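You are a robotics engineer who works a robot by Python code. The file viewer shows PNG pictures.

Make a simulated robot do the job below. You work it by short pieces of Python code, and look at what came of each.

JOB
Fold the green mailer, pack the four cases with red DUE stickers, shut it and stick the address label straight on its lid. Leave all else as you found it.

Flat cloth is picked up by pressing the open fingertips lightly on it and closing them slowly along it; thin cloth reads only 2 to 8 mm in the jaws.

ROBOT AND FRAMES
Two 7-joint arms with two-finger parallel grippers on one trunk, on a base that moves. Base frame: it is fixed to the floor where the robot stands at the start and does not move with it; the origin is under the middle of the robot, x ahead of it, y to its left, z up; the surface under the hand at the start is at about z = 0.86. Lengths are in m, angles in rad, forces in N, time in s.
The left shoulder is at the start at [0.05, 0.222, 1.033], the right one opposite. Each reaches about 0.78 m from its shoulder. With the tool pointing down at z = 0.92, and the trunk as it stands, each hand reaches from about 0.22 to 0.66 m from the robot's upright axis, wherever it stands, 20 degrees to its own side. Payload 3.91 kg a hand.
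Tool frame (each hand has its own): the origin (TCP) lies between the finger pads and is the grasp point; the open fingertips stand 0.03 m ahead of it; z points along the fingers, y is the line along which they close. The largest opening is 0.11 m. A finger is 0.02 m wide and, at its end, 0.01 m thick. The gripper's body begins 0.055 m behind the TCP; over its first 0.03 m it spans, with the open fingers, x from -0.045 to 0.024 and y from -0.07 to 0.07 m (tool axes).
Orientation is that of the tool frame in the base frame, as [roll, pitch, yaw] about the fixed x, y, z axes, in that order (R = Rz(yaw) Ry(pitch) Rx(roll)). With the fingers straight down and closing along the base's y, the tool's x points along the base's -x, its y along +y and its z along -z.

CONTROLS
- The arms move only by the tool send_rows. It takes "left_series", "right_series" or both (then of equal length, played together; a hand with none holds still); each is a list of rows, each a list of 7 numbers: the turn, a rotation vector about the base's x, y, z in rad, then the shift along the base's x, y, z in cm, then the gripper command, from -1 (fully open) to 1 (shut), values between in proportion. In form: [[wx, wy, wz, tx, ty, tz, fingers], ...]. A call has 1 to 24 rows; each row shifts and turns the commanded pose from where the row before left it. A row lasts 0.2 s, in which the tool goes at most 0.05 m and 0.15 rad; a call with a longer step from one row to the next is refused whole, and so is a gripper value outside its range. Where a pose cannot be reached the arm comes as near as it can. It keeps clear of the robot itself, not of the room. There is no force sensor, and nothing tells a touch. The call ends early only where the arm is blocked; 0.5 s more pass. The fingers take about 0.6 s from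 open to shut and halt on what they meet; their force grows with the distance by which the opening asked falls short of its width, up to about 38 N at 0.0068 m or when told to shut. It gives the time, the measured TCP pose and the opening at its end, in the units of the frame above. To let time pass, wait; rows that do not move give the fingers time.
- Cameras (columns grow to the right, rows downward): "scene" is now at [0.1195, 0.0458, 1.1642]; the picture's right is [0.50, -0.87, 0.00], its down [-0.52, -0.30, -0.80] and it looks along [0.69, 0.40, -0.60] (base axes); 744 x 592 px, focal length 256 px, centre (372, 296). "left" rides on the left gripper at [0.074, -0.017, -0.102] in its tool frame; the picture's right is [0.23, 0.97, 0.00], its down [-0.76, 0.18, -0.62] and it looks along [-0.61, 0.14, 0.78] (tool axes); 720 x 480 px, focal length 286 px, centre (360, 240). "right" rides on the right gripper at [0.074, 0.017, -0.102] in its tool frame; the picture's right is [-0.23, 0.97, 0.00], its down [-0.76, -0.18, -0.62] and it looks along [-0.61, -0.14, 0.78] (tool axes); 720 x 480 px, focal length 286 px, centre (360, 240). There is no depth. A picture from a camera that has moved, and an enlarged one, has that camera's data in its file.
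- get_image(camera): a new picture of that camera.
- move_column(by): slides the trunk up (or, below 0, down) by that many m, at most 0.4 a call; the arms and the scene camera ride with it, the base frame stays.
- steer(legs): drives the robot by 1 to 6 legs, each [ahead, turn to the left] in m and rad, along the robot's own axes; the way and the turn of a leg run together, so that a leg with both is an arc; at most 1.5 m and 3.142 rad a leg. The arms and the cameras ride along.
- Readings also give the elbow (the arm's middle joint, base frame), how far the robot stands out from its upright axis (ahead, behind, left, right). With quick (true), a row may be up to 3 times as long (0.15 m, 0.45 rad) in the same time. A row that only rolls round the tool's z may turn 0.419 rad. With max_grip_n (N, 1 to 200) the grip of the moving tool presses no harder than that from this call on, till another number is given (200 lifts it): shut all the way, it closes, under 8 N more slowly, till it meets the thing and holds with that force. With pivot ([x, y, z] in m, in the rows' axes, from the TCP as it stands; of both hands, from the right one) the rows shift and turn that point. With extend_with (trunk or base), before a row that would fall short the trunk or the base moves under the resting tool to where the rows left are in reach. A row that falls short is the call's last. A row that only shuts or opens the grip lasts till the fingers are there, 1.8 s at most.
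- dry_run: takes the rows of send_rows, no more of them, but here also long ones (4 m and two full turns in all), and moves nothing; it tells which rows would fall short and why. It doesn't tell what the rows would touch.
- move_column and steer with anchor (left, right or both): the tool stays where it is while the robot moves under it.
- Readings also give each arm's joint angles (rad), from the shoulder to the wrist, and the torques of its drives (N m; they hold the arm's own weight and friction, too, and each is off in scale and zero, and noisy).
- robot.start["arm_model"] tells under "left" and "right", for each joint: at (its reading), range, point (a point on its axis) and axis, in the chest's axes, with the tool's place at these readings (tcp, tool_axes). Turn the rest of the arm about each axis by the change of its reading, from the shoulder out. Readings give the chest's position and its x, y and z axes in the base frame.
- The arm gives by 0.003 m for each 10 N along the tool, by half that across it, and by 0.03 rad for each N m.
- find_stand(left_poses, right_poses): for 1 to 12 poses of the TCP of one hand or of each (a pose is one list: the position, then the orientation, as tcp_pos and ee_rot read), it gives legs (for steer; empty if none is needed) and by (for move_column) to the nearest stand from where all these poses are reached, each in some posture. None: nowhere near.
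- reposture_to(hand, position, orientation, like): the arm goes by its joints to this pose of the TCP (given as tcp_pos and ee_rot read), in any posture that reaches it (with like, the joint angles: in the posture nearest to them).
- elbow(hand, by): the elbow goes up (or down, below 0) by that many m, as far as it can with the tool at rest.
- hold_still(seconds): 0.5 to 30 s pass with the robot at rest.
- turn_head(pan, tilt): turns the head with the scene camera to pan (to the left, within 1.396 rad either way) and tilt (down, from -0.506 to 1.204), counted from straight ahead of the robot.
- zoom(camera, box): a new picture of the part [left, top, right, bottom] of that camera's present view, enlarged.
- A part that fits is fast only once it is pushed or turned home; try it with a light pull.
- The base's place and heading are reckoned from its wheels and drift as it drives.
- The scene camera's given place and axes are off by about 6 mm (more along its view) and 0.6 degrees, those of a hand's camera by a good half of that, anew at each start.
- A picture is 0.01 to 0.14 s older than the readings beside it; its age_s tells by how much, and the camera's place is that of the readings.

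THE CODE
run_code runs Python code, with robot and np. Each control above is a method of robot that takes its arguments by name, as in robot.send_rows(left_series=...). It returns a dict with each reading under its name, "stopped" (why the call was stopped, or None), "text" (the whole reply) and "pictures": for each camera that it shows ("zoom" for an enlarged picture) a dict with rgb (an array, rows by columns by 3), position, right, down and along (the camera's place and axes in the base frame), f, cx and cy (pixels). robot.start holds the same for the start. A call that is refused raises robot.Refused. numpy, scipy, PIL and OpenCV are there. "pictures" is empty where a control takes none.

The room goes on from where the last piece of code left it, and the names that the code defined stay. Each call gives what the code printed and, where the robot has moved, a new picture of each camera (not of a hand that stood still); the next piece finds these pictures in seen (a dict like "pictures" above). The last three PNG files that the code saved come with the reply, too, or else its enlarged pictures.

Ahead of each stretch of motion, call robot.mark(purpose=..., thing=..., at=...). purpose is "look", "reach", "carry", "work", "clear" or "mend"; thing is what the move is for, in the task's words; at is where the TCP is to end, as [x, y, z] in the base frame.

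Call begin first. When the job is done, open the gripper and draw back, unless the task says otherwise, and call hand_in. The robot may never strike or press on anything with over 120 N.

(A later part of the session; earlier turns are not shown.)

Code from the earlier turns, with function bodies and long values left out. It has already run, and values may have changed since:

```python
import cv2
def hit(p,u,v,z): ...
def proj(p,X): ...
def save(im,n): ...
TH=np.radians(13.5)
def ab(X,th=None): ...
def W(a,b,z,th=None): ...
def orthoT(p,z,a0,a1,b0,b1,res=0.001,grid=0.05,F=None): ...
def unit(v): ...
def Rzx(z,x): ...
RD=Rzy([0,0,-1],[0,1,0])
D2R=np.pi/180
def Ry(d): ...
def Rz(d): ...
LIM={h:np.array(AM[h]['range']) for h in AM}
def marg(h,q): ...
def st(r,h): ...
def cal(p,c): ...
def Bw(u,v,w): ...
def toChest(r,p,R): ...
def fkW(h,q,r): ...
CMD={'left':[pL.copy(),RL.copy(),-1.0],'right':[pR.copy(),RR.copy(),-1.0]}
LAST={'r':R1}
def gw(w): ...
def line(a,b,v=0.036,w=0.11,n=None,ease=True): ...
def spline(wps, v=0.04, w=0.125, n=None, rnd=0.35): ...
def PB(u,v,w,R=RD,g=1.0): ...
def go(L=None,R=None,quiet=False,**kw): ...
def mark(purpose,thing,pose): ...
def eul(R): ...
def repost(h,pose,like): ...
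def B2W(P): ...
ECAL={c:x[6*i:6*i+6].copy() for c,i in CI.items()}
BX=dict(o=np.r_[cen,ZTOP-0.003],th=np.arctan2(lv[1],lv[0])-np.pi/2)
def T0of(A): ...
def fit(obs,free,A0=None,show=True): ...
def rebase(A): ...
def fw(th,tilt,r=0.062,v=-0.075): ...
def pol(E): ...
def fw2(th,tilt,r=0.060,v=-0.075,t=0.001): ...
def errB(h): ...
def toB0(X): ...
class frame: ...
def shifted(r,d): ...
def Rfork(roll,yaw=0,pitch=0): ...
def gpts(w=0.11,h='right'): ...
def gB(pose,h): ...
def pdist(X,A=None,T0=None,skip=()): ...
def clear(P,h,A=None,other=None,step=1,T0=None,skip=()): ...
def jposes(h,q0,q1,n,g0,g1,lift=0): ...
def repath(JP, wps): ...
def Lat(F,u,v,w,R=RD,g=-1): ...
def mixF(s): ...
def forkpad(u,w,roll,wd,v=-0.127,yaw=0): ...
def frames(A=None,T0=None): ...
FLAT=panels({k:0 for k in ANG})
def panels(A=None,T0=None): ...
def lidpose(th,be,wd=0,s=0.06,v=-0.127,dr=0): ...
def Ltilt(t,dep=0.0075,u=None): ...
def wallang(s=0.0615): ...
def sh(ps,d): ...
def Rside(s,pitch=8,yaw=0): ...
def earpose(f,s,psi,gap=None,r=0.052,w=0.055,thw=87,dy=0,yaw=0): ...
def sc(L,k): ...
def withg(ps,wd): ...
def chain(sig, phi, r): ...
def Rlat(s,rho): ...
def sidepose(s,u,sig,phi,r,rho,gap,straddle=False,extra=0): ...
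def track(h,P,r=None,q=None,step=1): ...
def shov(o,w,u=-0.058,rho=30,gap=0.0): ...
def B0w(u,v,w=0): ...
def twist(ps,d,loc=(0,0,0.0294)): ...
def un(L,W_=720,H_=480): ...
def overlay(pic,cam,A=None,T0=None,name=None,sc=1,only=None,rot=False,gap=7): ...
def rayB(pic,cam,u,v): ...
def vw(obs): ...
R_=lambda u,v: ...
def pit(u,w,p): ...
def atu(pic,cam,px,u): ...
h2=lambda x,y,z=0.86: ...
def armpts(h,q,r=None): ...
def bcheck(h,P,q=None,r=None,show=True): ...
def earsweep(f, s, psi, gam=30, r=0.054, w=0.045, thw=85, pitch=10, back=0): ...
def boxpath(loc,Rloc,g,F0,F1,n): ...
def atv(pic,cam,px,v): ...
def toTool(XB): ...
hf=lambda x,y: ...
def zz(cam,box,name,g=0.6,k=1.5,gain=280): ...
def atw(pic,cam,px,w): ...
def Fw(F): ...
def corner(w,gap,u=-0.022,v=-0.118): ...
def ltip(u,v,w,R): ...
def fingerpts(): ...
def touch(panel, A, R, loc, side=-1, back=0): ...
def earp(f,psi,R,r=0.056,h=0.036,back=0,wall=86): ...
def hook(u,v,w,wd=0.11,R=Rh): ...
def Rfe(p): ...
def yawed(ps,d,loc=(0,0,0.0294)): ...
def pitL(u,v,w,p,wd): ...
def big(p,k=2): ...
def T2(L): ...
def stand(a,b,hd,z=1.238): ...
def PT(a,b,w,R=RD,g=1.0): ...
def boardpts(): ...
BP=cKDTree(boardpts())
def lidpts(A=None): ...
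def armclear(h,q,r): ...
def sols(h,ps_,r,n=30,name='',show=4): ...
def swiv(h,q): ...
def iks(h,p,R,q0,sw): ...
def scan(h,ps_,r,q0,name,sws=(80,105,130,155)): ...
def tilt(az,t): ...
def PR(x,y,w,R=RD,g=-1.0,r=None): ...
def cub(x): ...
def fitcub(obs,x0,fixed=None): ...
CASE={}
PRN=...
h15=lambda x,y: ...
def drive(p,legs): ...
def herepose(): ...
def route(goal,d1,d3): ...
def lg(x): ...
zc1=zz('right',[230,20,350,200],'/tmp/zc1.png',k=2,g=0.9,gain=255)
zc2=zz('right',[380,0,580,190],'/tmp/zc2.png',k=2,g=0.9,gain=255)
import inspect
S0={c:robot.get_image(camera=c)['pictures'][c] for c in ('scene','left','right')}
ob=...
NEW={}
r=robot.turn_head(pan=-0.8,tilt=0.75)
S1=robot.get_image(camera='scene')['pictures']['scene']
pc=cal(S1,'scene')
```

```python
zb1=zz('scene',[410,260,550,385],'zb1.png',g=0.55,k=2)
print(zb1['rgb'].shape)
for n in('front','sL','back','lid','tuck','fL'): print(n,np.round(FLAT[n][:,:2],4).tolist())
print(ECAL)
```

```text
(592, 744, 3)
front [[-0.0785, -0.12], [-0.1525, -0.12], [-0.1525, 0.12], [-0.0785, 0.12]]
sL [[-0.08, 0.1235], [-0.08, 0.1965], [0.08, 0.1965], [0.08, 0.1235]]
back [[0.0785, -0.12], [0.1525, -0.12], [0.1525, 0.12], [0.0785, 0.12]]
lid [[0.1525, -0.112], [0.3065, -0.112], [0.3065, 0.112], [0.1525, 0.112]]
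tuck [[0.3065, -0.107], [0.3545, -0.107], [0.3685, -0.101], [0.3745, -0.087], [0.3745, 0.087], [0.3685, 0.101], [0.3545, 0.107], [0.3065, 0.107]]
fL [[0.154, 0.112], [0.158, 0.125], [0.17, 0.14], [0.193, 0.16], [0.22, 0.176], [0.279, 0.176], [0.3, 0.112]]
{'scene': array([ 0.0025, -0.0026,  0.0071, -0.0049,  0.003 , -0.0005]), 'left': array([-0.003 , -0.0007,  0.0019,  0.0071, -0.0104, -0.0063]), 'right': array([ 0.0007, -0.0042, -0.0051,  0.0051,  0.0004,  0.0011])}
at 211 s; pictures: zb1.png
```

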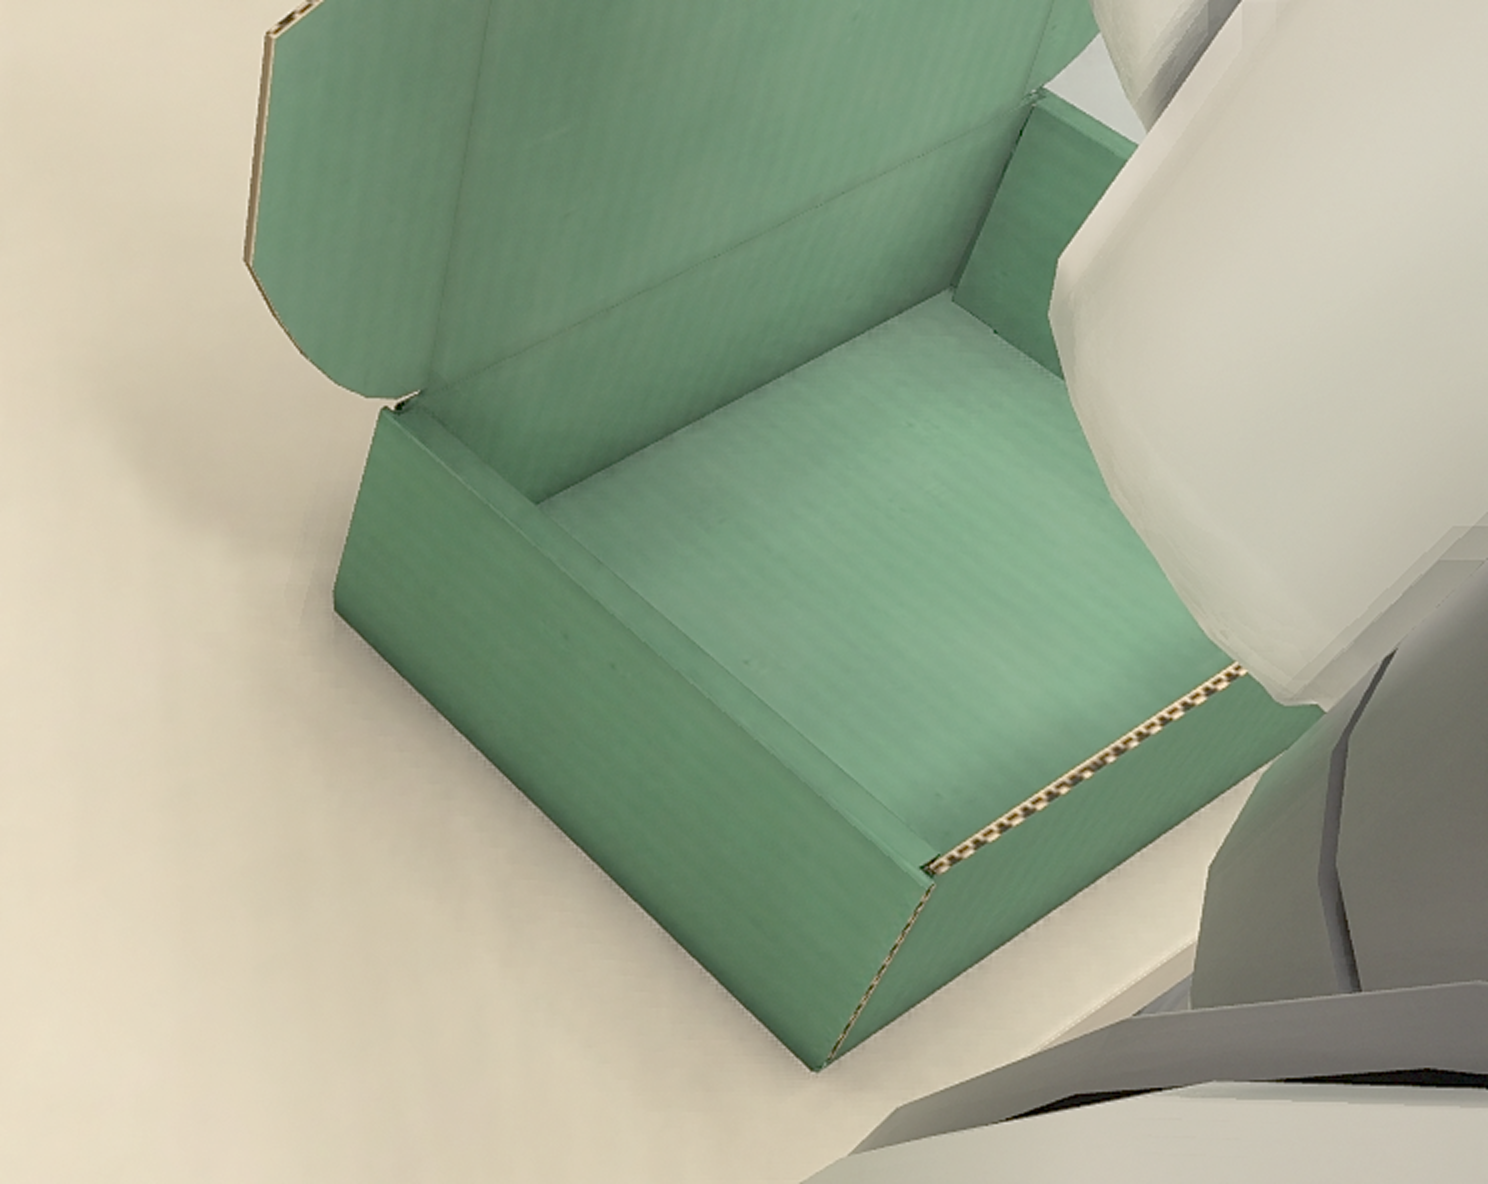

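```python
ob=[('sL',(0.08,0.1235,0.0),(335,606)),('sL',(-0.08,0.1235,0.0),(817,1071)),('sL',(0.08,0.1965,0.0),(384,408)),('sL',(-0.08,0.1965,0.0),(927,884)),('base',(0.077,-0.1147,0.003),(952,294)),('fL',(0.22,0.176,0.0015),(247,261)),('fL',(0.279,0.176,0.0015),(268,37))]
A=fit([(zb1,'scene',sc(ob,2))],['du','dv','yaw','lid'])
A2=fit([(zb1,'scene',sc(ob,2))],['du','dv','yaw','lid','dw'])
print(ab(BX['o']), ab(Bw(A['du']/1000,A['dv']/1000,0)))
# yellow
oy=[((1,1,1),(778,633)),((-1,1,1),(1105,425)),((-1,-1,1),(1079,356)),((1,-1,1),(746,585)),((1,-1,0),(728,551)),((-1,-1,0),(1057,325))]
NEW['yellow']=fitcub([(zc2,'right',2,oy)],[0.80,0.76,-44,0.11,0.033,0.022])
# board corners from the scene pictures
for pic,nm,L in((S0['scene'],'s0',[(1127,604),(527,467),(972,970),(512,785)]),(S1,'s1',[(665,561),(756,900)])):
    pc=cal(pic,'scene')
    for px in L: print(nm,px,np.round(ab(hit(pc,*hf(*px),0.86+0.267)),3),np.round(ab(hit(pc,*hf(*px),0.86)),3))
X=np.array([ab(p) for p in BP.data]); print(X.min(0),X.max(0)); top=X[X[:,2]>X[:,2].max()-0.003]; print(top[np.argmin(top[:,1])],top[np.argmax(top[:,1])])
```

```text
{'du': -6.9, 'dv': -16.5, 'yaw': -1.1, 'lid': -4.8} res mm [0.3 0.6 0.9 0.4 2.1 1.1 3. ]
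{'du': -6.8, 'dv': -16.7, 'yaw': -1.1, 'lid': -4.9, 'dw': -0.2} res mm [0.3 0.5 0.9 0.4 2.2 1.1 2.9]
[0.5076 0.0336 0.8602] [0.5011 0.0169 0.8602]
[  0.8013   0.7516 -42.2196   0.1042   0.0309   0.017 ] res [0.4 0.3 0.7 0.9 0.2 0.1]
s0 (1127, 604) [0.567 0.405 1.127] [0.876 0.207 0.86 ]
s0 (527, 467) [0.603 0.825 1.127] [0.955 1.134 0.86 ]
s0 (972, 970) [0.36  0.499 1.127] [0.419 0.415 0.86 ]
s0 (512, 785) [0.376 0.693 1.127] [0.454 0.841 0.86 ]
s1 (665, 561) [0.563 0.406 1.127] [0.872 0.297 0.86 ]
s1 (756, 900) [0.354 0.461 1.127] [0.416 0.417 0.86 ]
[0.4197 0.425  0.86  ] [0.5993 0.867  1.127 ]
[0.5777 0.425  1.127 ] [0.5993 0.855  1.127 ]
at 211 s; pictures: none, as the robot has not moved
```

```python
from scipy.spatial import cKDTree
rebase(A); CASE_OLD=dict(CASE); CASE.update(NEW); PRN_OLD=PRN.copy(); PRN[1]-=0.02
BP_OLD=BP.data.copy(); BP=cKDTree(BP_OLD+W(-0.006,-0.021,0)); LPT=cKDTree(lidpts())
r=LAST['r']; print('box',ab(BX['o']),BX['th']/D2R-TH/D2R)
for h in('left','right'): print(h,np.round([ab(p)-[0,0,0.86] for p in fkW(h,np.array(r[h+'_joint angles']),r)[2][[1,3,5]]],3))
def Rg(yaw,t=0): return Rz(yaw)@Ry(-t)@RD
c=CASE['blue']; gB_=PT(c[0],c[1],0.034,Rg(c[2]-90),0)
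c=CASE['white']; gW_=PT(c[0]-0.005,c[1],0.034,Rg(c[2],12),0)
c=CASE['black']; gK_=PT(c[0]-0.03,c[1]-0.005,0.034,Rg(c[2],28),0)
KP={'blue':gB_,'blue+':PT(CASE['blue'][0],CASE['blue'][1],0.034,Rg(CASE['blue'][2]+90),0),'white':gW_,'black':gK_,'pB':PB(0,0.066,0.037,Rg(0)),'pB-':PB(0,-0.066,0.037,Rg(0)),'pW':PB(-0.035,0,0.037,Rg(0,12)),'pK':PB(0.006,0,0.037,Rg(0,28)),'gap':PT(0.58,0.285,0.18,Rg(0,10))}
for n,p in KP.items():
    for nm,q0 in(('A',[1.2,0.8,-1.2,1.6,-1.5,1.6,-1.9]),('B',[1.2,0.6,-1.5,1.5,1.3,-1.4,1.0])):
        scan('right',p,r,q0,n+' '+nm,sws=(85,))
```

```text
box [0.5011 0.0169 0.8602] 0.5220523873240897
left [[0.174 0.765 0.374]
 [0.264 1.038 0.451]
 [0.423 0.809 0.525]]
right [[0.291 0.336 0.374]
 [0.531 0.162 0.406]
 [0.553 0.423 0.528]]
blue A  sw 85/84 [ 1.13  0.79 -1.38  1.35 -1.84  1.38 -0.98] m 0.63 e 0.000 elb [0.54 0.2  0.28] clr 0.075 0.030
blue B  sw 85/84 [ 1.13  0.79 -1.38  1.35  1.3  -1.38  2.16] m 0.63 e 0.000 elb [0.54 0.2  0.28] clr 0.075 0.030
blue+ A sw 85/133 [ 1.79  0.62 -2.57  1.82 -2.11  0.69 -3.  ] m 0.00 e 0.130 elb [0.57 0.24 0.41] clr 0.001 0.115
blue+ B sw 85/85 [ 1.13  0.79 -1.38  1.35  1.3  -1.38 -0.98] m 0.63 e 0.000 elb [0.54 0.2  0.28] clr 0.075 0.030
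white A sw 85/85 [ 1.18  0.7  -1.38  0.99 -1.88  1.17 -2.69] m 0.31 e 0.000 elb [0.55 0.23 0.29] clr 0.095 0.037
white B sw 85/84 [ 1.18  0.7  -1.38  0.99  1.26 -1.17  0.45] m 0.84 e 0.000 elb [0.55 0.23 0.29] clr 0.095 0.037
black A sw 85/85 [ 1.19  0.57 -1.38  0.59 -1.81  0.81 -3.  ] m 0.00 e 0.001 elb [0.56 0.26 0.28] clr 0.084 0.049
black B sw 85/84 [ 1.19  0.56 -1.37  0.58  1.34 -0.82  0.12] m 0.54 e 0.000 elb [0.56 0.26 0.28] clr 0.082 0.050
pB A    sw 85/86 [ 2.05  2.21 -2.29  1.96 -1.96  1.39 -3.  ] m 0.00 e 0.000 elb [0.22 0.06 0.29] clr 0.250 0.040
pB B    sw 85/85 [ 2.08  2.23 -2.29  1.96  1.17 -1.42  0.13] m 0.27 e 0.000 elb [0.22 0.06 0.28] clr 0.250 0.040
pB- A   sw 85/125 [ 1.14  1.95 -1.87  1.69 -1.65  0.85 -3.  ] m 0.00 e 0.057 elb [0.28 0.04 0.41] clr 0.250 0.040
pB- B   sw 85/85 [ 2.13  2.16 -2.2   1.46  1.29 -1.39 -0.32] m 0.37 e 0.000 elb [0.24 0.06 0.28] clr 0.250 0.040
pW A    sw 85/125 [ 1.24  2.17 -2.02  1.95 -1.77  0.63 -3.  ] m 0.00 e 0.022 elb [0.22 0.05 0.41] clr 0.250 0.090
pW B    sw 85/85 [ 1.98  2.46 -2.12  1.88  1.23 -1.2  -0.22] m 0.11 e 0.000 elb [0.15 0.09 0.28] clr 0.250 0.092
pK A    sw 85/124 [ 1.35  2.18 -2.12  1.91 -1.84  0.35 -3.  ] m 0.00 e 0.016 elb [0.21 0.05 0.4 ] clr 0.250 0.073
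pK B    sw 85/85 [ 2.    2.49 -2.17  1.85 -1.86  0.9   2.85] m 0.08 e 0.000 elb [0.15 0.1  0.27] clr 0.250 0.074
gap A   sw 85/87 [ 2.56  1.64 -2.57  2.36 -1.76  1.51 -2.13] m 0.00 e 0.000 elb [0.38 0.05 0.36] clr 0.103 0.107
gap B   sw 85/87 [ 2.56  1.64 -2.57  2.36  1.38 -1.51  1.01] m 0.00 e 0.000 elb [0.38 0.05 0.36] clr 0.103 0.107
at 211 s; pictures: none, as the robot has not moved
```

```python
r=LAST['r']; q0=np.array(r['right_joint angles'])
def cuboid_pts(x,n=8):
    C=cub(x); return np.array([C(i,j,k) for i in np.linspace(-1,1,n) for j in np.linspace(-1,1,n) for k in (0.3,1)])
def swd(h,ps,r=None):
    r=r or LAST['r']; q=np.array(r[h+'_joint angles']); P=fkW(h,q,r)[2]; p,R,_=fkW(h,q,r); wl=R.T@(P[5]-p)
    return np.linalg.norm(ps[0]+ps[1]@wl-P[1])
c=CASE['black']; e=np.array([np.cos(c[2]*D2R),np.sin(c[2]*D2R)])
for t in(22,25,28,31):
  for off in(0.0,0.008,0.016):
    R=Rg(c[2],t); wt=0.002+0.01*np.sin(t*D2R)+0.0294*np.cos(t*D2R)
    tipc=c[:2]-off*e; tcp=tipc-e*0.0294*np.sin(t*D2R)
    ps=PT(tcp[0],tcp[1],wt,R,0); print(t,off,np.round([*tcp,wt],3),'d %.3f'%swd('right',ps))
pre=PT(0.865,0.325,0.17,Rg(c[2],26),gw(0.09))
q1,e_=iks('right',*toChest(r,pre[0],pre[1]),[1.3,0.6,-1.5,1.0,1.3,-1.2,0.3],105); print(np.round(q1,2),e_)
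p0=fkW('right',q0,r)[0]
for s in np.linspace(0,1,11):
    q=q0+(q1-q0)*s; p,R,P=fkW('right',q,r); X=gpts(0.09,'right')@R.T+p; d=unit(pre[0]-p0); dev=np.linalg.norm((p-p0)-d*((p-p0)@d))
    print('%.1f'%s,np.round(ab(p)-[0,0,.86],2),'dev %.2f'%dev,'hand-board %.3f lid %.3f'%(BP.query(X)[0].min(),LPT.query(X)[0].min()),'arm %.3f %.3f'%armclear('right',q,r))
```

```text
22 0.0 [0.944 0.337 0.033] d 0.606
22 0.008 [0.936 0.336 0.033] d 0.598
22 0.016 [0.928 0.334 0.033] d 0.591
25 0.0 [0.942 0.337 0.033] d 0.597
25 0.008 [0.934 0.336 0.033] d 0.590
25 0.016 [0.926 0.334 0.033] d 0.582
28 0.0 [0.941 0.337 0.033] d 0.589
28 0.008 [0.933 0.335 0.033] d 0.581
28 0.016 [0.925 0.334 0.033] d 0.574
31 0.0 [0.939 0.337 0.032] d 0.581
31 0.008 [0.932 0.335 0.032] d 0.574
31 0.016 [0.924 0.334 0.032] d 0.566
[ 1.73  0.92 -1.95  1.28  1.52 -0.95  0.5 ] 1.5437089539088046e-11
0.0 [0.63 0.44 0.35] dev 0.00 hand-board 0.069 lid 0.239 arm 0.175 0.089
0.1 [0.6  0.5  0.34] dev 0.05 hand-board 0.030 lid 0.271 arm 0.167 0.089
0.2 [0.57 0.54 0.36] dev 0.08 hand-board 0.039 lid 0.296 arm 0.158 0.088
0.3 [0.58 0.58 0.39] dev 0.10 hand-board 0.096 lid 0.310 arm 0.149 0.087
0.4 [0.63 0.6  0.43] dev 0.14 hand-board 0.139 lid 0.300 arm 0.143 0.087
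0.5 [0.71 0.59 0.45] dev 0.19 hand-board 0.168 lid 0.286 arm 0.138 0.086
0.6 [0.8  0.56 0.44] dev 0.22 hand-board 0.163 lid 0.273 arm 0.136 0.085
0.7 [0.87 0.51 0.39] dev 0.22 hand-board 0.162 lid 0.257 arm 0.137 0.085
0.8 [0.91 0.44 0.31] dev 0.17 hand-board 0.167 lid 0.239 arm 0.141 0.082
0.9 [0.91 0.37 0.23] dev 0.09 hand-board 0.180 lid 0.196 arm 0.148 0.078
1.0 [0.87 0.32 0.17] dev 0.00 hand-board 0.149 lid 0.163 arm 0.156 0.073
at 211 s; pictures: none, as the robot has not moved
```

```python
def both(h,ps,r,name,sws=(85,)):
    pc,Rc=toChest(r,ps[0],ps[1]); out=[]
    for sw in sws:
        seen_=[]
        for q5,q6,q7 in[(-1.5,1.3,-1.5),(-1.5,1.3,1.5),(1.5,-1.3,1.5),(1.5,-1.3,-1.5),(0,1.2,0),(0,-1.2,0)]:
            q,e=iks(h,pc,Rc,np.array([1.2,0.8,-1.3,1.5,q5,q6,q7]),sw)
            if e<0.002 and abs(swiv(h,q)-sw)<8 and not any(np.abs(q-o).max()<0.3 for o in seen_):
                seen_.append(q); print('%-10s %s sw%d'%(name,h[0],swiv(h,q)),np.round(q,2),'m %.2f'%marg(h,q),'elb',np.round(ab(fkW(h,q,r)[2][3])-[0,0,0.86],2),'clr %.3f %.3f'%armclear(h,q,r))
        if not seen_: print(name,h[0],sw,'none')
        out+=seen_
    return out
rs=stand(0.10,0.02,0,1.15)
for h,s in(('right',-1),('left',1)):
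    both(h,PB(0.09,s*0.11,0.16,Rside(s,15)),rs,'side')
    both(h,PB(0.09,s*0.03,0.25,Rg(-s*90)),rs,'top camOut')
    both(h,PB(0.09,s*0.03,0.25,Rg(s*90)),rs,'top camIn')
    both(h,PB(-0.09,s*0.05,0.09,Rg(0,40)),rs,'front')
rl=stand(0.184,0.23,55,1.15)
for nm,x in(('camNear',[-1,0,0]),('camFar',[1,0,0])):
    both('right',PT(0.79,0.59,0.078,Rzx([0.3,1,-0.1],x)),rl,'label '+nm)
```

```text
side       r sw84 [ 1.27  0.89 -1.39  1.49 -0.45  0.99 -1.48] m 1.02 elb [ 0.35 -0.42  0.23] clr 0.627 0.063
side       r sw84 [ 1.27  0.89 -1.39  1.49  2.69 -0.99  1.66] m 0.17 elb [ 0.34 -0.42  0.23] clr 0.627 0.063
top camOut r sw85 [ 1.78  0.2  -1.37  1.22 -1.46  1.87  2.62] m 0.14 elb [ 0.44 -0.24  0.35] clr 0.396 0.078
top camOut r sw85 [ 1.78  0.2  -1.37  1.22  1.68 -1.87 -0.52] m 0.14 elb [ 0.44 -0.24  0.35] clr 0.396 0.078
top camIn  r sw85 [ 1.78  0.2  -1.37  1.22 -1.46  1.87 -0.52] m 0.14 elb [ 0.44 -0.24  0.35] clr 0.396 0.078
top camIn  r sw84 [ 1.78  0.2  -1.37  1.22  1.68 -1.87  2.62] m 0.14 elb [ 0.44 -0.24  0.35] clr 0.396 0.078
front      r sw85 [ 1.39  0.35 -1.71  2.49 -2.45  1.94 -1.12] m 0.02 elb [ 0.43 -0.29  0.24] clr 0.445 0.125
front      r sw84 [ 1.39  0.35 -1.71  2.49  0.69 -1.94  2.02] m 0.02 elb [ 0.43 -0.29  0.24] clr 0.445 0.125
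side       l sw84 [ 1.26  0.89 -1.39  1.53 -0.46  0.95 -1.46] m 0.99 elb [0.34 0.46 0.23] clr -0.000 0.063
side       l sw84 [ 1.26  0.89 -1.39  1.53  2.68 -0.95  1.68] m 0.18 elb [0.34 0.46 0.23] clr -0.000 0.063
top camOut l sw85 [ 1.78  0.19 -1.37  1.21 -1.46  1.87  2.64] m 0.14 elb [0.44 0.28 0.35] clr 0.148 0.078
top camOut l sw85 [ 1.78  0.19 -1.37  1.21  1.68 -1.87 -0.5 ] m 0.14 elb [0.44 0.28 0.35] clr 0.148 0.078
top camIn  l sw85 [ 1.78  0.19 -1.37  1.21 -1.46  1.87 -0.5 ] m 0.14 elb [0.44 0.28 0.35] clr 0.148 0.078
top camIn  l sw84 [ 1.78  0.19 -1.37  1.21  1.68 -1.87  2.64] m 0.14 elb [0.44 0.28 0.35] clr 0.148 0.078
front      l sw85 [ 1.4   0.31 -1.71  2.47 -2.43  1.96 -1.09] m 0.05 elb [0.43 0.31 0.24] clr 0.084 0.123
front      l sw84 [ 1.4   0.31 -1.71  2.47  0.71 -1.96  2.05] m 0.05 elb [0.43 0.31 0.24] clr 0.084 0.123
label camNear r sw84 [ 0.9   0.94 -1.22  1.4  -1.27 -0.2  -2.22] m 0.78 elb [0.67 0.14 0.18] clr 0.159 -0.051
label camNear r sw84 [ 0.9   0.94 -1.22  1.4   1.87  0.21  0.92] m 0.99 elb [0.67 0.14 0.18] clr 0.159 -0.051
label camFar r sw84 [ 0.9   0.94 -1.22  1.4  -1.27 -0.2   0.92] m 1.11 elb [0.67 0.14 0.18] clr 0.159 -0.051
at 211 s; pictures: none, as the robot has not moved
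```

```python
def dense_hand(wd,h):
    P=list(gpts(wd,h))
    for y in np.linspace(-0.07,0.07,8):
        for x in(-0.045,-0.01,0.024):
            for z in(-0.07,-0.09,-0.115): P.append([x,y,z])
    cy=0.02 if h=='right' else -0.02
    for x in(0.04,0.063,0.085,0.107):
        for y in(-0.022,0,0.022):
            for z in(-0.093,-0.115,-0.137): P.append([x,cy+y,z])
    return np.array(P)
def evalp(h,P,q=None,r=None,sw=85,load=None,step=1,show=True):
    r=r or LAST['r']; q=np.array(r[h+'_joint angles']) if q is None else np.array(q); out=[]
    for i,ps in enumerate(P):
        q,e=iks(h,*toChest(r,ps[0],ps[1]),q,sw); L=dense_hand(0.055*(1-ps[2]),h)
        if load is not None: L=np.r_[L,load]
        X=L@ps[1].T+ps[0]; o=(marg(h,q),e,BP.query(X)[0].min(),LPT.query(X)[0].min(),*armclear(h,q,r)); out.append(o)
        if show and(i%step==0 or i==len(P)-1): print('%2d'%i,np.round(ab(ps[0])-[0,0,.86],3),np.round(q,2),'sw %d m %.2f e %.3f | hand brd %.3f lid %.3f | arm %.3f %.3f'%(swiv(h,q),*o))
    out=np.array(out); print('n',len(P),'min marg %.2f maxerr %.3f hand brd %.3f lid %.3f arm brd %.3f lid %.3f'%(out[:,0].min(),out[:,1].max(),*out[:,2:].min(0)))
    return q
def grasp(c,yaw,t,off,wd,gap=0.002):
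    # fingers lean t toward the camera's side (t>0); tip centre 'off' from the case centre, away from the camera
    R=Rg(yaw,-t); xc=-np.array([np.cos(yaw*D2R),np.sin(yaw*D2R),0])
    tp=np.array([c[0],c[1],gap+0.01*abs(np.sin(t*D2R))])-off*xc; tcp=tp-R[:,2]*0.0294
    return PT(*tcp,R,gw(wd))
def placeB(u,v,yaw,t,off,wd,gap=0.002,dz=0.0035):
    R=Rg(yaw,-t); xc=-np.array([np.cos(yaw*D2R),np.sin(yaw*D2R),0])
    tp=np.array([u,v,dz+gap+0.01*abs(np.sin(t*D2R))])-off*xc; return PB(*(tp-R[:,2]*0.0294),R,gw(wd))
def loadof(c,g): return (cuboid_pts(c,5)-g[0])@g[1]
cb=CASE['blue']; gBl=grasp(cb,cb[2]-90,8,0.012,0.062); pBl=placeB(-0.012,-0.066,-180,8,0.012,0.038)
P1=spline([CMD['right'],PT(0.70,0.38,0.28,Rg(-25,12),gw(0.07)),[gBl[0]+np.array([0,0,0.10]),gBl[1],gBl[2]]],w=0.13)
q=evalp('right',P1+line(P1[-1],gBl),step=3)
g=gw(0.038)
P2=spline([withg(gBl,0.038),[gBl[0]+np.array([0,0,0.05]),gBl[1],g],PT(0.70,0.31,0.22,Rg(-115,-8),g),PT(0.58,0.24,0.28,Rg(-150,-14),g),PB(-0.05,0.08,0.25,Rg(-175,-14),g),PB(-0.04,-0.05,0.14,Rg(-180,-8),g),pBl],w=0.13)
q=evalp('right',P2,q,load=loadof(cb,gBl),step=2)
```

```text
0 [0.636 0.436 0.346] [ 1.88  0.99 -1.38  2.12 -1.56  1.72 -1.94] sw 84 m 0.29 e 0.000 | hand brd 0.071 lid 0.229 | arm 0.182 0.114
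 3 [0.668 0.408 0.313] [ 1.8   1.   -1.43  2.   -1.61  1.75 -1.77] sw 85 m 0.26 e 0.000 | hand brd 0.097 lid 0.198 | arm 0.162 0.100
 6 [0.702 0.38  0.272] [ 1.7   0.99 -1.46  1.81 -1.64  1.76 -1.59] sw 85 m 0.25 e 0.000 | hand brd 0.078 lid 0.178 | arm 0.145 0.084
 9 [0.722 0.378 0.214] [ 1.54  0.98 -1.44  1.67 -1.64  1.66 -1.35] sw 85 m 0.35 e 0.000 | hand brd 0.077 lid 0.165 | arm 0.123 0.063
12 [0.74  0.376 0.162] [ 1.4   0.95 -1.41  1.52 -1.61  1.54 -1.15] sw 85 m 0.46 e 0.000 | hand brd 0.105 lid 0.150 | arm 0.114 0.046
15 [0.75  0.375 0.103] [ 1.25  0.92 -1.36  1.41 -1.63  1.43 -1.07] sw 85 m 0.58 e 0.000 | hand brd 0.124 lid 0.148 | arm 0.107 0.033
17 [0.75  0.375 0.033] [ 1.1   0.85 -1.33  1.3  -1.71  1.31 -1.13] sw 85 m 0.70 e 0.000 | hand brd 0.151 lid 0.152 | arm 0.100 0.020
n 18 min marg 0.24 maxerr 0.000 hand brd 0.070 lid 0.148 arm brd 0.100 lid 0.020
 0 [0.75  0.375 0.06 ] [ 1.15  0.88 -1.34  1.35 -1.68  1.36 -1.1 ] sw 84 m 0.65 e 0.000 | hand brd 0.144 lid 0.150 | arm 0.101 0.030
 2 [0.74  0.363 0.108] [ 1.24  0.98 -1.34  1.48 -1.64  1.42 -0.93] sw 84 m 0.58 e 0.000 | hand brd 0.114 lid 0.133 | arm 0.110 0.030
 4 [0.724 0.342 0.152] [ 1.31  1.1  -1.33  1.62 -1.6   1.47 -0.69] sw 84 m 0.53 e 0.000 | hand brd 0.096 lid 0.117 | arm 0.125 0.035
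 6 [0.707 0.319 0.2  ] [ 1.45  1.21 -1.37  1.73 -1.54  1.53 -0.45] sw 84 m 0.47 e 0.000 | hand brd 0.088 lid 0.121 | arm 0.149 0.054
 8 [0.672 0.294 0.234] [ 1.61  1.38 -1.45  1.9  -1.49  1.55 -0.19] sw 84 m 0.45 e 0.000 | hand brd 0.081 lid 0.102 | arm 0.166 0.081
10 [0.623 0.265 0.258] [ 0.53  1.62 -0.3   2.1  -1.44  1.54  0.05] sw 84 m 0.41 e 0.000 | hand brd 0.094 lid 0.058 | arm 0.188 0.115
12 [0.573 0.231 0.277] [ 1.34  1.85 -1.03  2.26 -1.37  1.53  0.21] sw 84 m 0.26 e 0.000 | hand brd 0.129 lid 0.049 | arm 0.223 0.149
14 [0.52  0.174 0.266] [ 1.49  2.15 -1.2   2.33 -1.36  1.51  0.15] sw 84 m 0.18 e 0.000 | hand brd 0.183 lid 0.039 | arm 0.250 0.153
16 [0.469 0.117 0.255] [ 1.54  2.43 -1.29  2.32 -1.38  1.49  0.03] sw 84 m 0.14 e 0.000 | hand brd 0.244 lid 0.065 | arm 0.250 0.174
18 [0.454 0.058 0.218] [ 1.61  2.48 -1.47  2.17 -1.5   1.48 -0.11] sw 85 m 0.09 e 0.000 | hand brd 0.295 lid 0.072 | arm 0.250 0.163
20 [0.458 0.004 0.172] [ 1.7   2.41 -1.64  1.96 -1.61  1.46 -0.22] sw 85 m 0.15 e 0.000 | hand brd 0.339 lid 0.053 | arm 0.250 0.134
22 [ 0.464 -0.036  0.122] [ 1.81  2.35 -1.81  1.76 -1.71  1.41 -0.32] sw 85 m 0.22 e 0.000 | hand brd 0.376 lid 0.025 | arm 0.250 0.113
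24 [ 0.471 -0.045  0.063] [ 1.96  2.33 -2.01  1.64 -1.8   1.31 -0.37] sw 85 m 0.24 e 0.000 | hand brd 0.385 lid 0.022 | arm 0.250 0.100
25 [ 0.474 -0.049  0.036] [ 2.03  2.32 -2.1   1.57 -1.83  1.26 -0.39] sw 85 m 0.25 e 0.000 | hand brd 0.389 lid 0.009 | arm 0.250 0.094
n 26 min marg 0.07 maxerr 0.000 hand brd 0.081 lid 0.009 arm brd 0.101 lid 0.029
at 211 s; pictures: none, as the robot has not moved
```

```python
def jcheck(h,q0,q1,wd=0.09,n=10,r=None):
    r=r or LAST['r']
    for s in np.linspace(0,1,n+1):
        q=q0+(q1-q0)*s; p,R,P=fkW(h,q,r); X=dense_hand(wd,h)@R.T+p
        print('%.1f'%s,np.round(ab(p)-[0,0,.86],3),'hand-board %.3f lid %.3f'%(BP.query(X)[0].min(),LPT.query(X)[0].min()),'arm %.3f %.3f'%armclear(h,q,r),'sw %d'%swiv(h,q))
r=LAST['r']; q0=np.array(r['right_joint angles']); print('swivel now',swiv('right',q0))
preB=[gBl[0]+np.array([0,0,0.10]),gBl[1],gBl[2]]
q1,e_=iks('right',*toChest(r,preB[0],preB[1]),[1.4,0.95,-1.6,1.5,-1.6,1.5,-1.1],115); print(np.round(q1,2),e_)
jcheck('right',q0,q1)
scan('right',gBl,r,q1,'grasp',sws=(70,85,100,115,130))
```

```text
swivel now 76.86550639315823
[ 1.85  0.86 -2.2   1.43 -1.18  1.13 -1.12] 1.8900021996581384e-09
0.0 [0.627 0.443 0.354] hand-board 0.069 lid 0.239 arm 0.175 0.089 sw 76
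0.1 [0.636 0.451 0.332] hand-board 0.063 lid 0.234 arm 0.164 0.091 sw 79
0.2 [0.646 0.456 0.309] hand-board 0.066 lid 0.229 arm 0.152 0.092 sw 82
0.3 [0.655 0.458 0.286] hand-board 0.068 lid 0.224 arm 0.140 0.093 sw 86
0.4 [0.666 0.458 0.263] hand-board 0.064 lid 0.221 arm 0.130 0.094 sw 89
0.5 [0.677 0.454 0.239] hand-board 0.058 lid 0.213 arm 0.121 0.096 sw 93
0.6 [0.69  0.446 0.216] hand-board 0.058 lid 0.201 arm 0.114 0.097 sw 96
0.7 [0.703 0.435 0.193] hand-board 0.064 lid 0.186 arm 0.111 0.099 sw 101
0.8 [0.718 0.419 0.171] hand-board 0.082 lid 0.172 arm 0.112 0.100 sw 105
0.9 [0.733 0.399 0.151] hand-board 0.098 lid 0.161 arm 0.117 0.098 sw 110
1.0 [0.75  0.375 0.133] hand-board 0.116 lid 0.150 arm 0.125 0.096 sw 114
grasp   sw 70/70 [ 0.89  0.79 -0.96  1.3  -1.91  1.47 -1.17] m 0.54 e 0.000 elb [0.52 0.19 0.24] clr 0.097 0.000
grasp   sw 85/84 [ 1.1   0.85 -1.33  1.3  -1.71  1.31 -1.13] m 0.70 e 0.000 elb [0.53 0.18 0.28] clr 0.100 0.020
grasp   sw 100/99 [ 1.33  0.86 -1.72  1.3  -1.5   1.15 -1.12] m 0.85 e 0.000 elb [0.54 0.18 0.32] clr 0.101 0.038
grasp   sw 115/114 [ 1.55  0.81 -2.09  1.3  -1.28  0.99 -1.15] m 0.47 e 0.000 elb [0.55 0.2  0.36] clr 0.101 0.060
grasp   sw 130/129 [ 1.72  0.71 -2.42  1.3  -1.02  0.85 -1.24] m 0.15 e 0.000 elb [0.56 0.22 0.39] clr 0.098 0.091
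at 211 s; pictures: none, as the robot has not moved
```

```python
mark('reach','blue case with DUE sticker',gBl)
r=repost('right',preB,q1); print('swivel',swiv('right',np.array(r['right_joint angles'])),r['chest position'],r['t'] if 't' in r else '')
zr=zz('right',[200,40,560,280],'zr.png',g=0.8,k=2,gain=260)
```

```text
None
l B [0.011  0.8146 0.3554] err mm [-0.1 -0.1  0.2] rot [-0.001  0.002 -0.001] w 0.0601 q [ 2.01  1.   -1.45  2.22  1.62 -1.66  1.22] tq [6.83, -2.49, 8.17, -2.62, -0.56, 0.27, 0.04]
r B [0.2507 0.355  0.1334] err mm [-1.1 -0.4  1.1] rot [ 0.002 -0.003 -0.003] w 0.0899 q [ 1.82  0.88 -2.14  1.44 -1.22  1.16 -1.11] tq [13.9, -1.57, 5.19, -0.87, 0.04, -0.16, -0.08]
swivel 112.1836826090719 [0.0526, 0.5644, 1.233] 213.1
at 213 s; pictures: scene, right, zr.png
```

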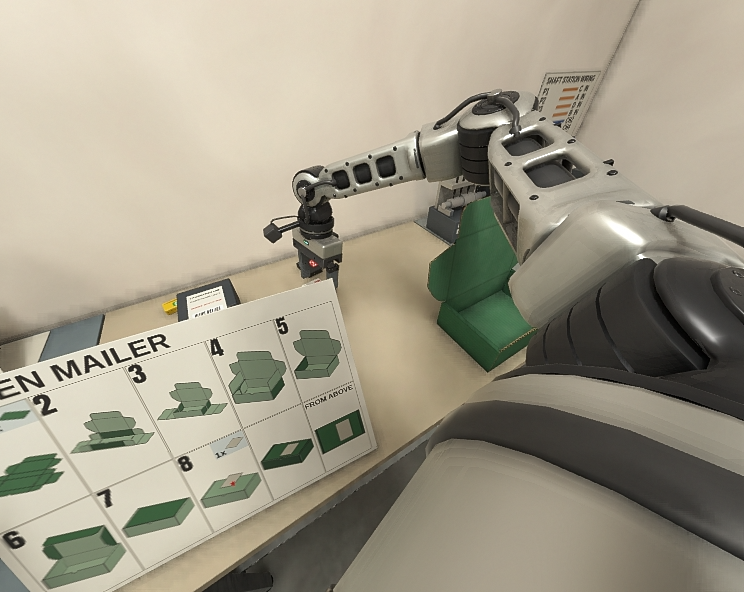

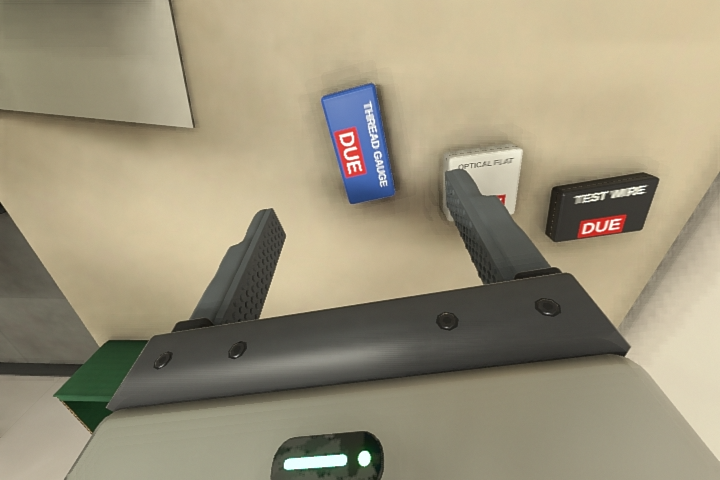

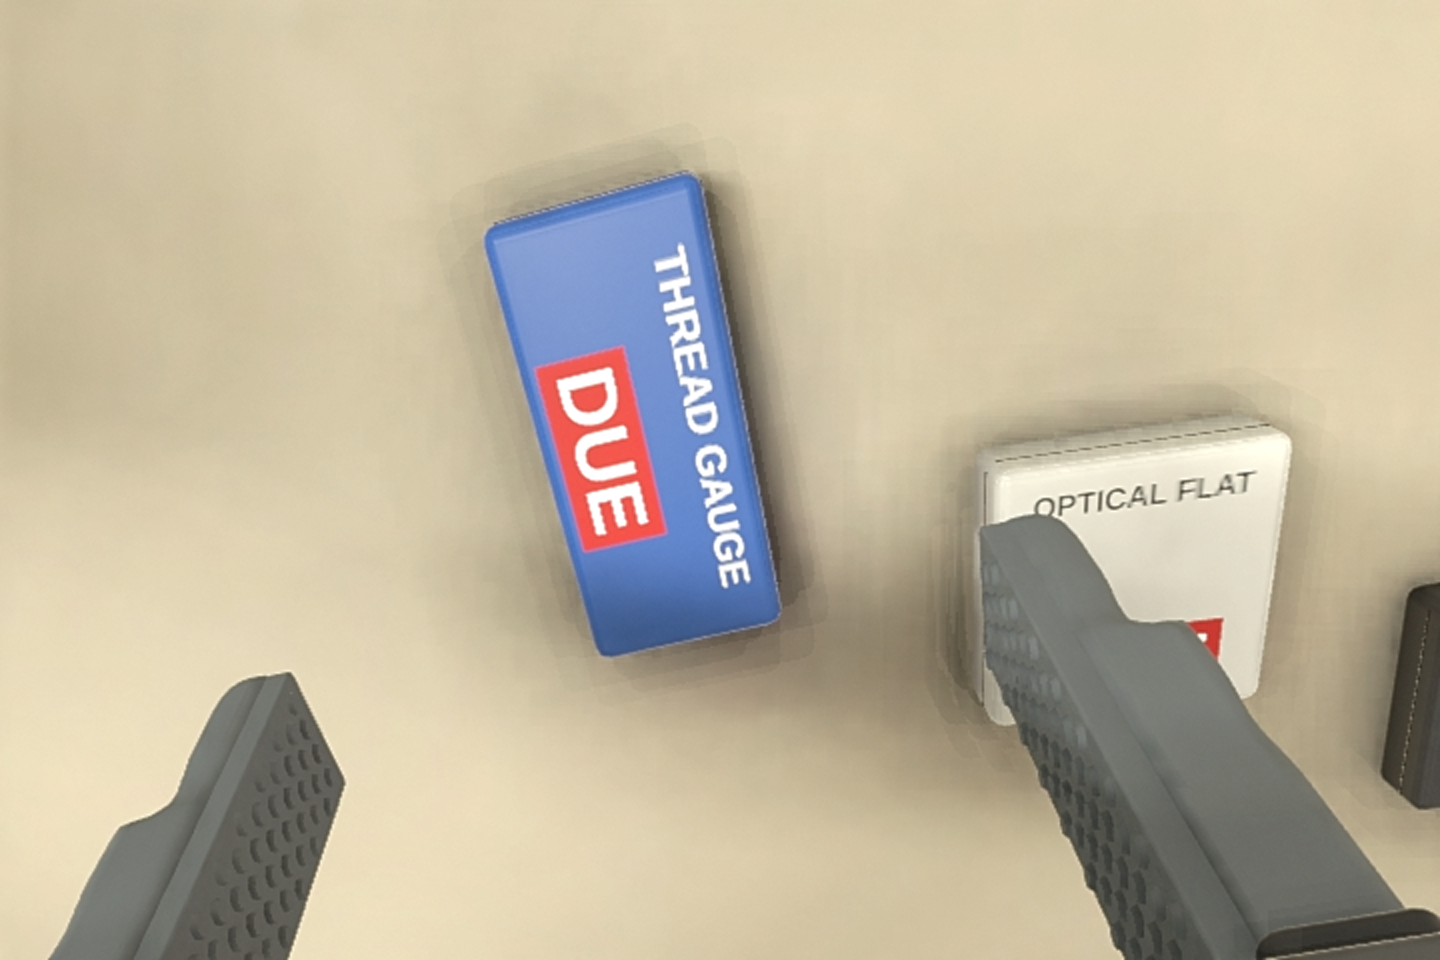

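```python
R1=seen['right']; pc=cal(R1,'right')
print('rear foot',np.round(ab(hit(pc,193,128,0.86)),3),np.round(ab(hit(pc,174,2,0.86)),3))
def cubov(pic,cam,cs,name,k=2):
    pc=cal(pic,cam); im=cv2.resize(pic['rgb'],None,fx=k,fy=k,interpolation=cv2.INTER_CUBIC)
    for c in cs:
        C=cub(c)
        for kk in(0,1):
            Q=[C(1,1,kk),C(1,-1,kk),C(-1,-1,kk),C(-1,1,kk)]
            for a_,b_ in zip(Q,Q[1:]+Q[:1]):
                for u,v in (proj(pc,np.linspace(a_,b_,14))+.5)*k-.5: cv2.circle(im,(int(round(u)),int(round(v))),2 if kk else 1,(255,0,255) if kk else (0,255,0),-1)
    save(im,name)
zr2=robot.zoom(camera='right',box=[310,50,670,290])['pictures']['zoom']
cubov(zr2,'right',[CASE[n] for n in('blue','white','black')],'ov.png')
zg=robot.zoom(camera='scene',box=[245,160,385,290])['pictures']['zoom']
pc=cal(zg,'scene'); im=cv2.resize(zg['rgb'],None,fx=2,fy=2,interpolation=cv2.INTER_CUBIC); p,R=st(LAST['r'],'right')
for u,v in (proj(pc,gpts(0.09,'right')@R.T+p)+.5)*2-.5: cv2.circle(im,(int(u),int(v)),3,(255,0,255),-1)
save(im,'grip.png')
```

```text
rear foot [0.608 0.403 0.86 ] [0.619 0.484 0.86 ]
at 213 s; pictures: ov.png, grip.png
```

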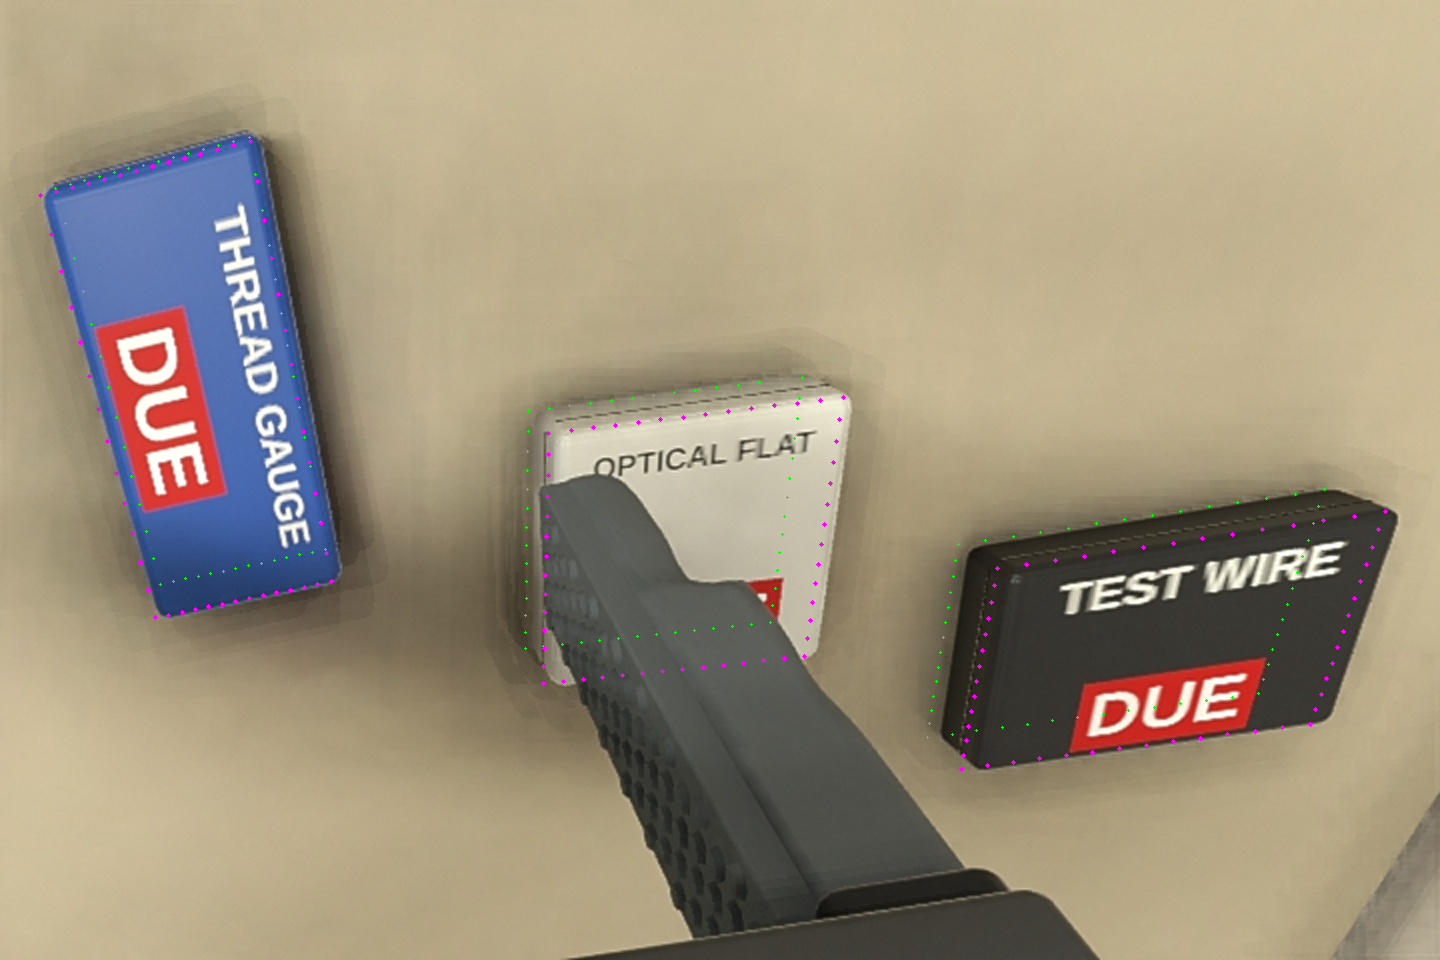

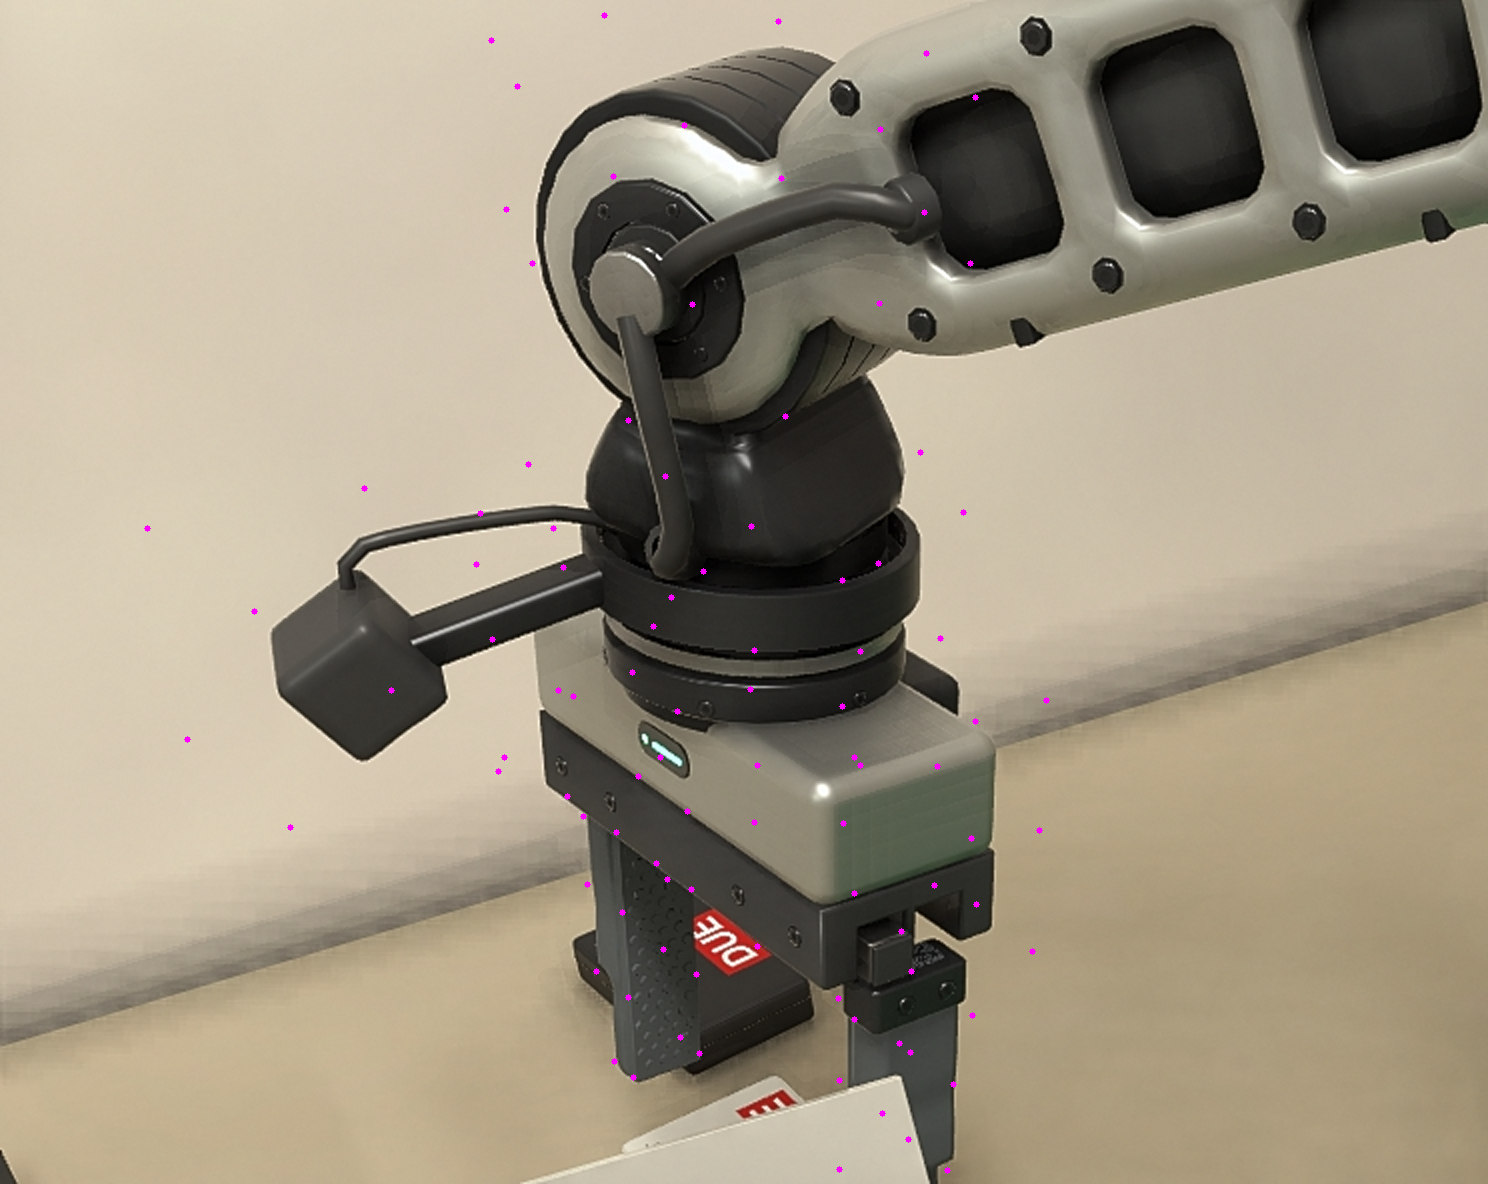

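```python
CASE['blue'][0]+=0.0008; CASE['white'][0]+=0.0018; CASE['black'][0]+=0.0035
rear=[W(*( (np.array([0.608,0.403])*(1-s)+np.array([0.645,0.835])*s)*(1-t)+(np.array([0.568,0.404])*(1-s)+np.array([0.60,0.835])*s)*t),0.86+0.267*t) for s in np.linspace(0,1,44) for t in np.linspace(0,1,28)]
BP=cKDTree(np.r_[BP.data,rear])
cb=CASE['blue']; gBl=grasp(cb,cb[2]-90,8,0.012,0.058,gap=0.0035)
P=line(CMD['right'],gBl,v=0.03)
go(R=P+[withg(gBl,0.030)])
print('swivel',swiv('right',np.array(LAST['r']['right_joint angles'])))
```

```text
l B [0.0111 0.8147 0.3552] err mm [0. 0. 0.] rot [-0.002  0.001 -0.001] w 0.0601 q [ 2.    1.   -1.45  2.23  1.61 -1.66  1.22] tq [7.29, -2.64, 8.43, -2.8, -0.46, 0.23, 0.01]
r B [0.2529 0.3553 0.0327] err mm [ 0.4 -0.1 -1.1] rot [ 0.     0.002 -0.002] w 0.0393 q [ 1.59  0.79 -2.16  1.3  -1.23  0.96 -1.17] tq [14.23, -0.8, 4.52, -0.99, 0.11, -0.1, -0.1]
swivel 117.93137417520411
at 215 s; pictures: scene, right
```

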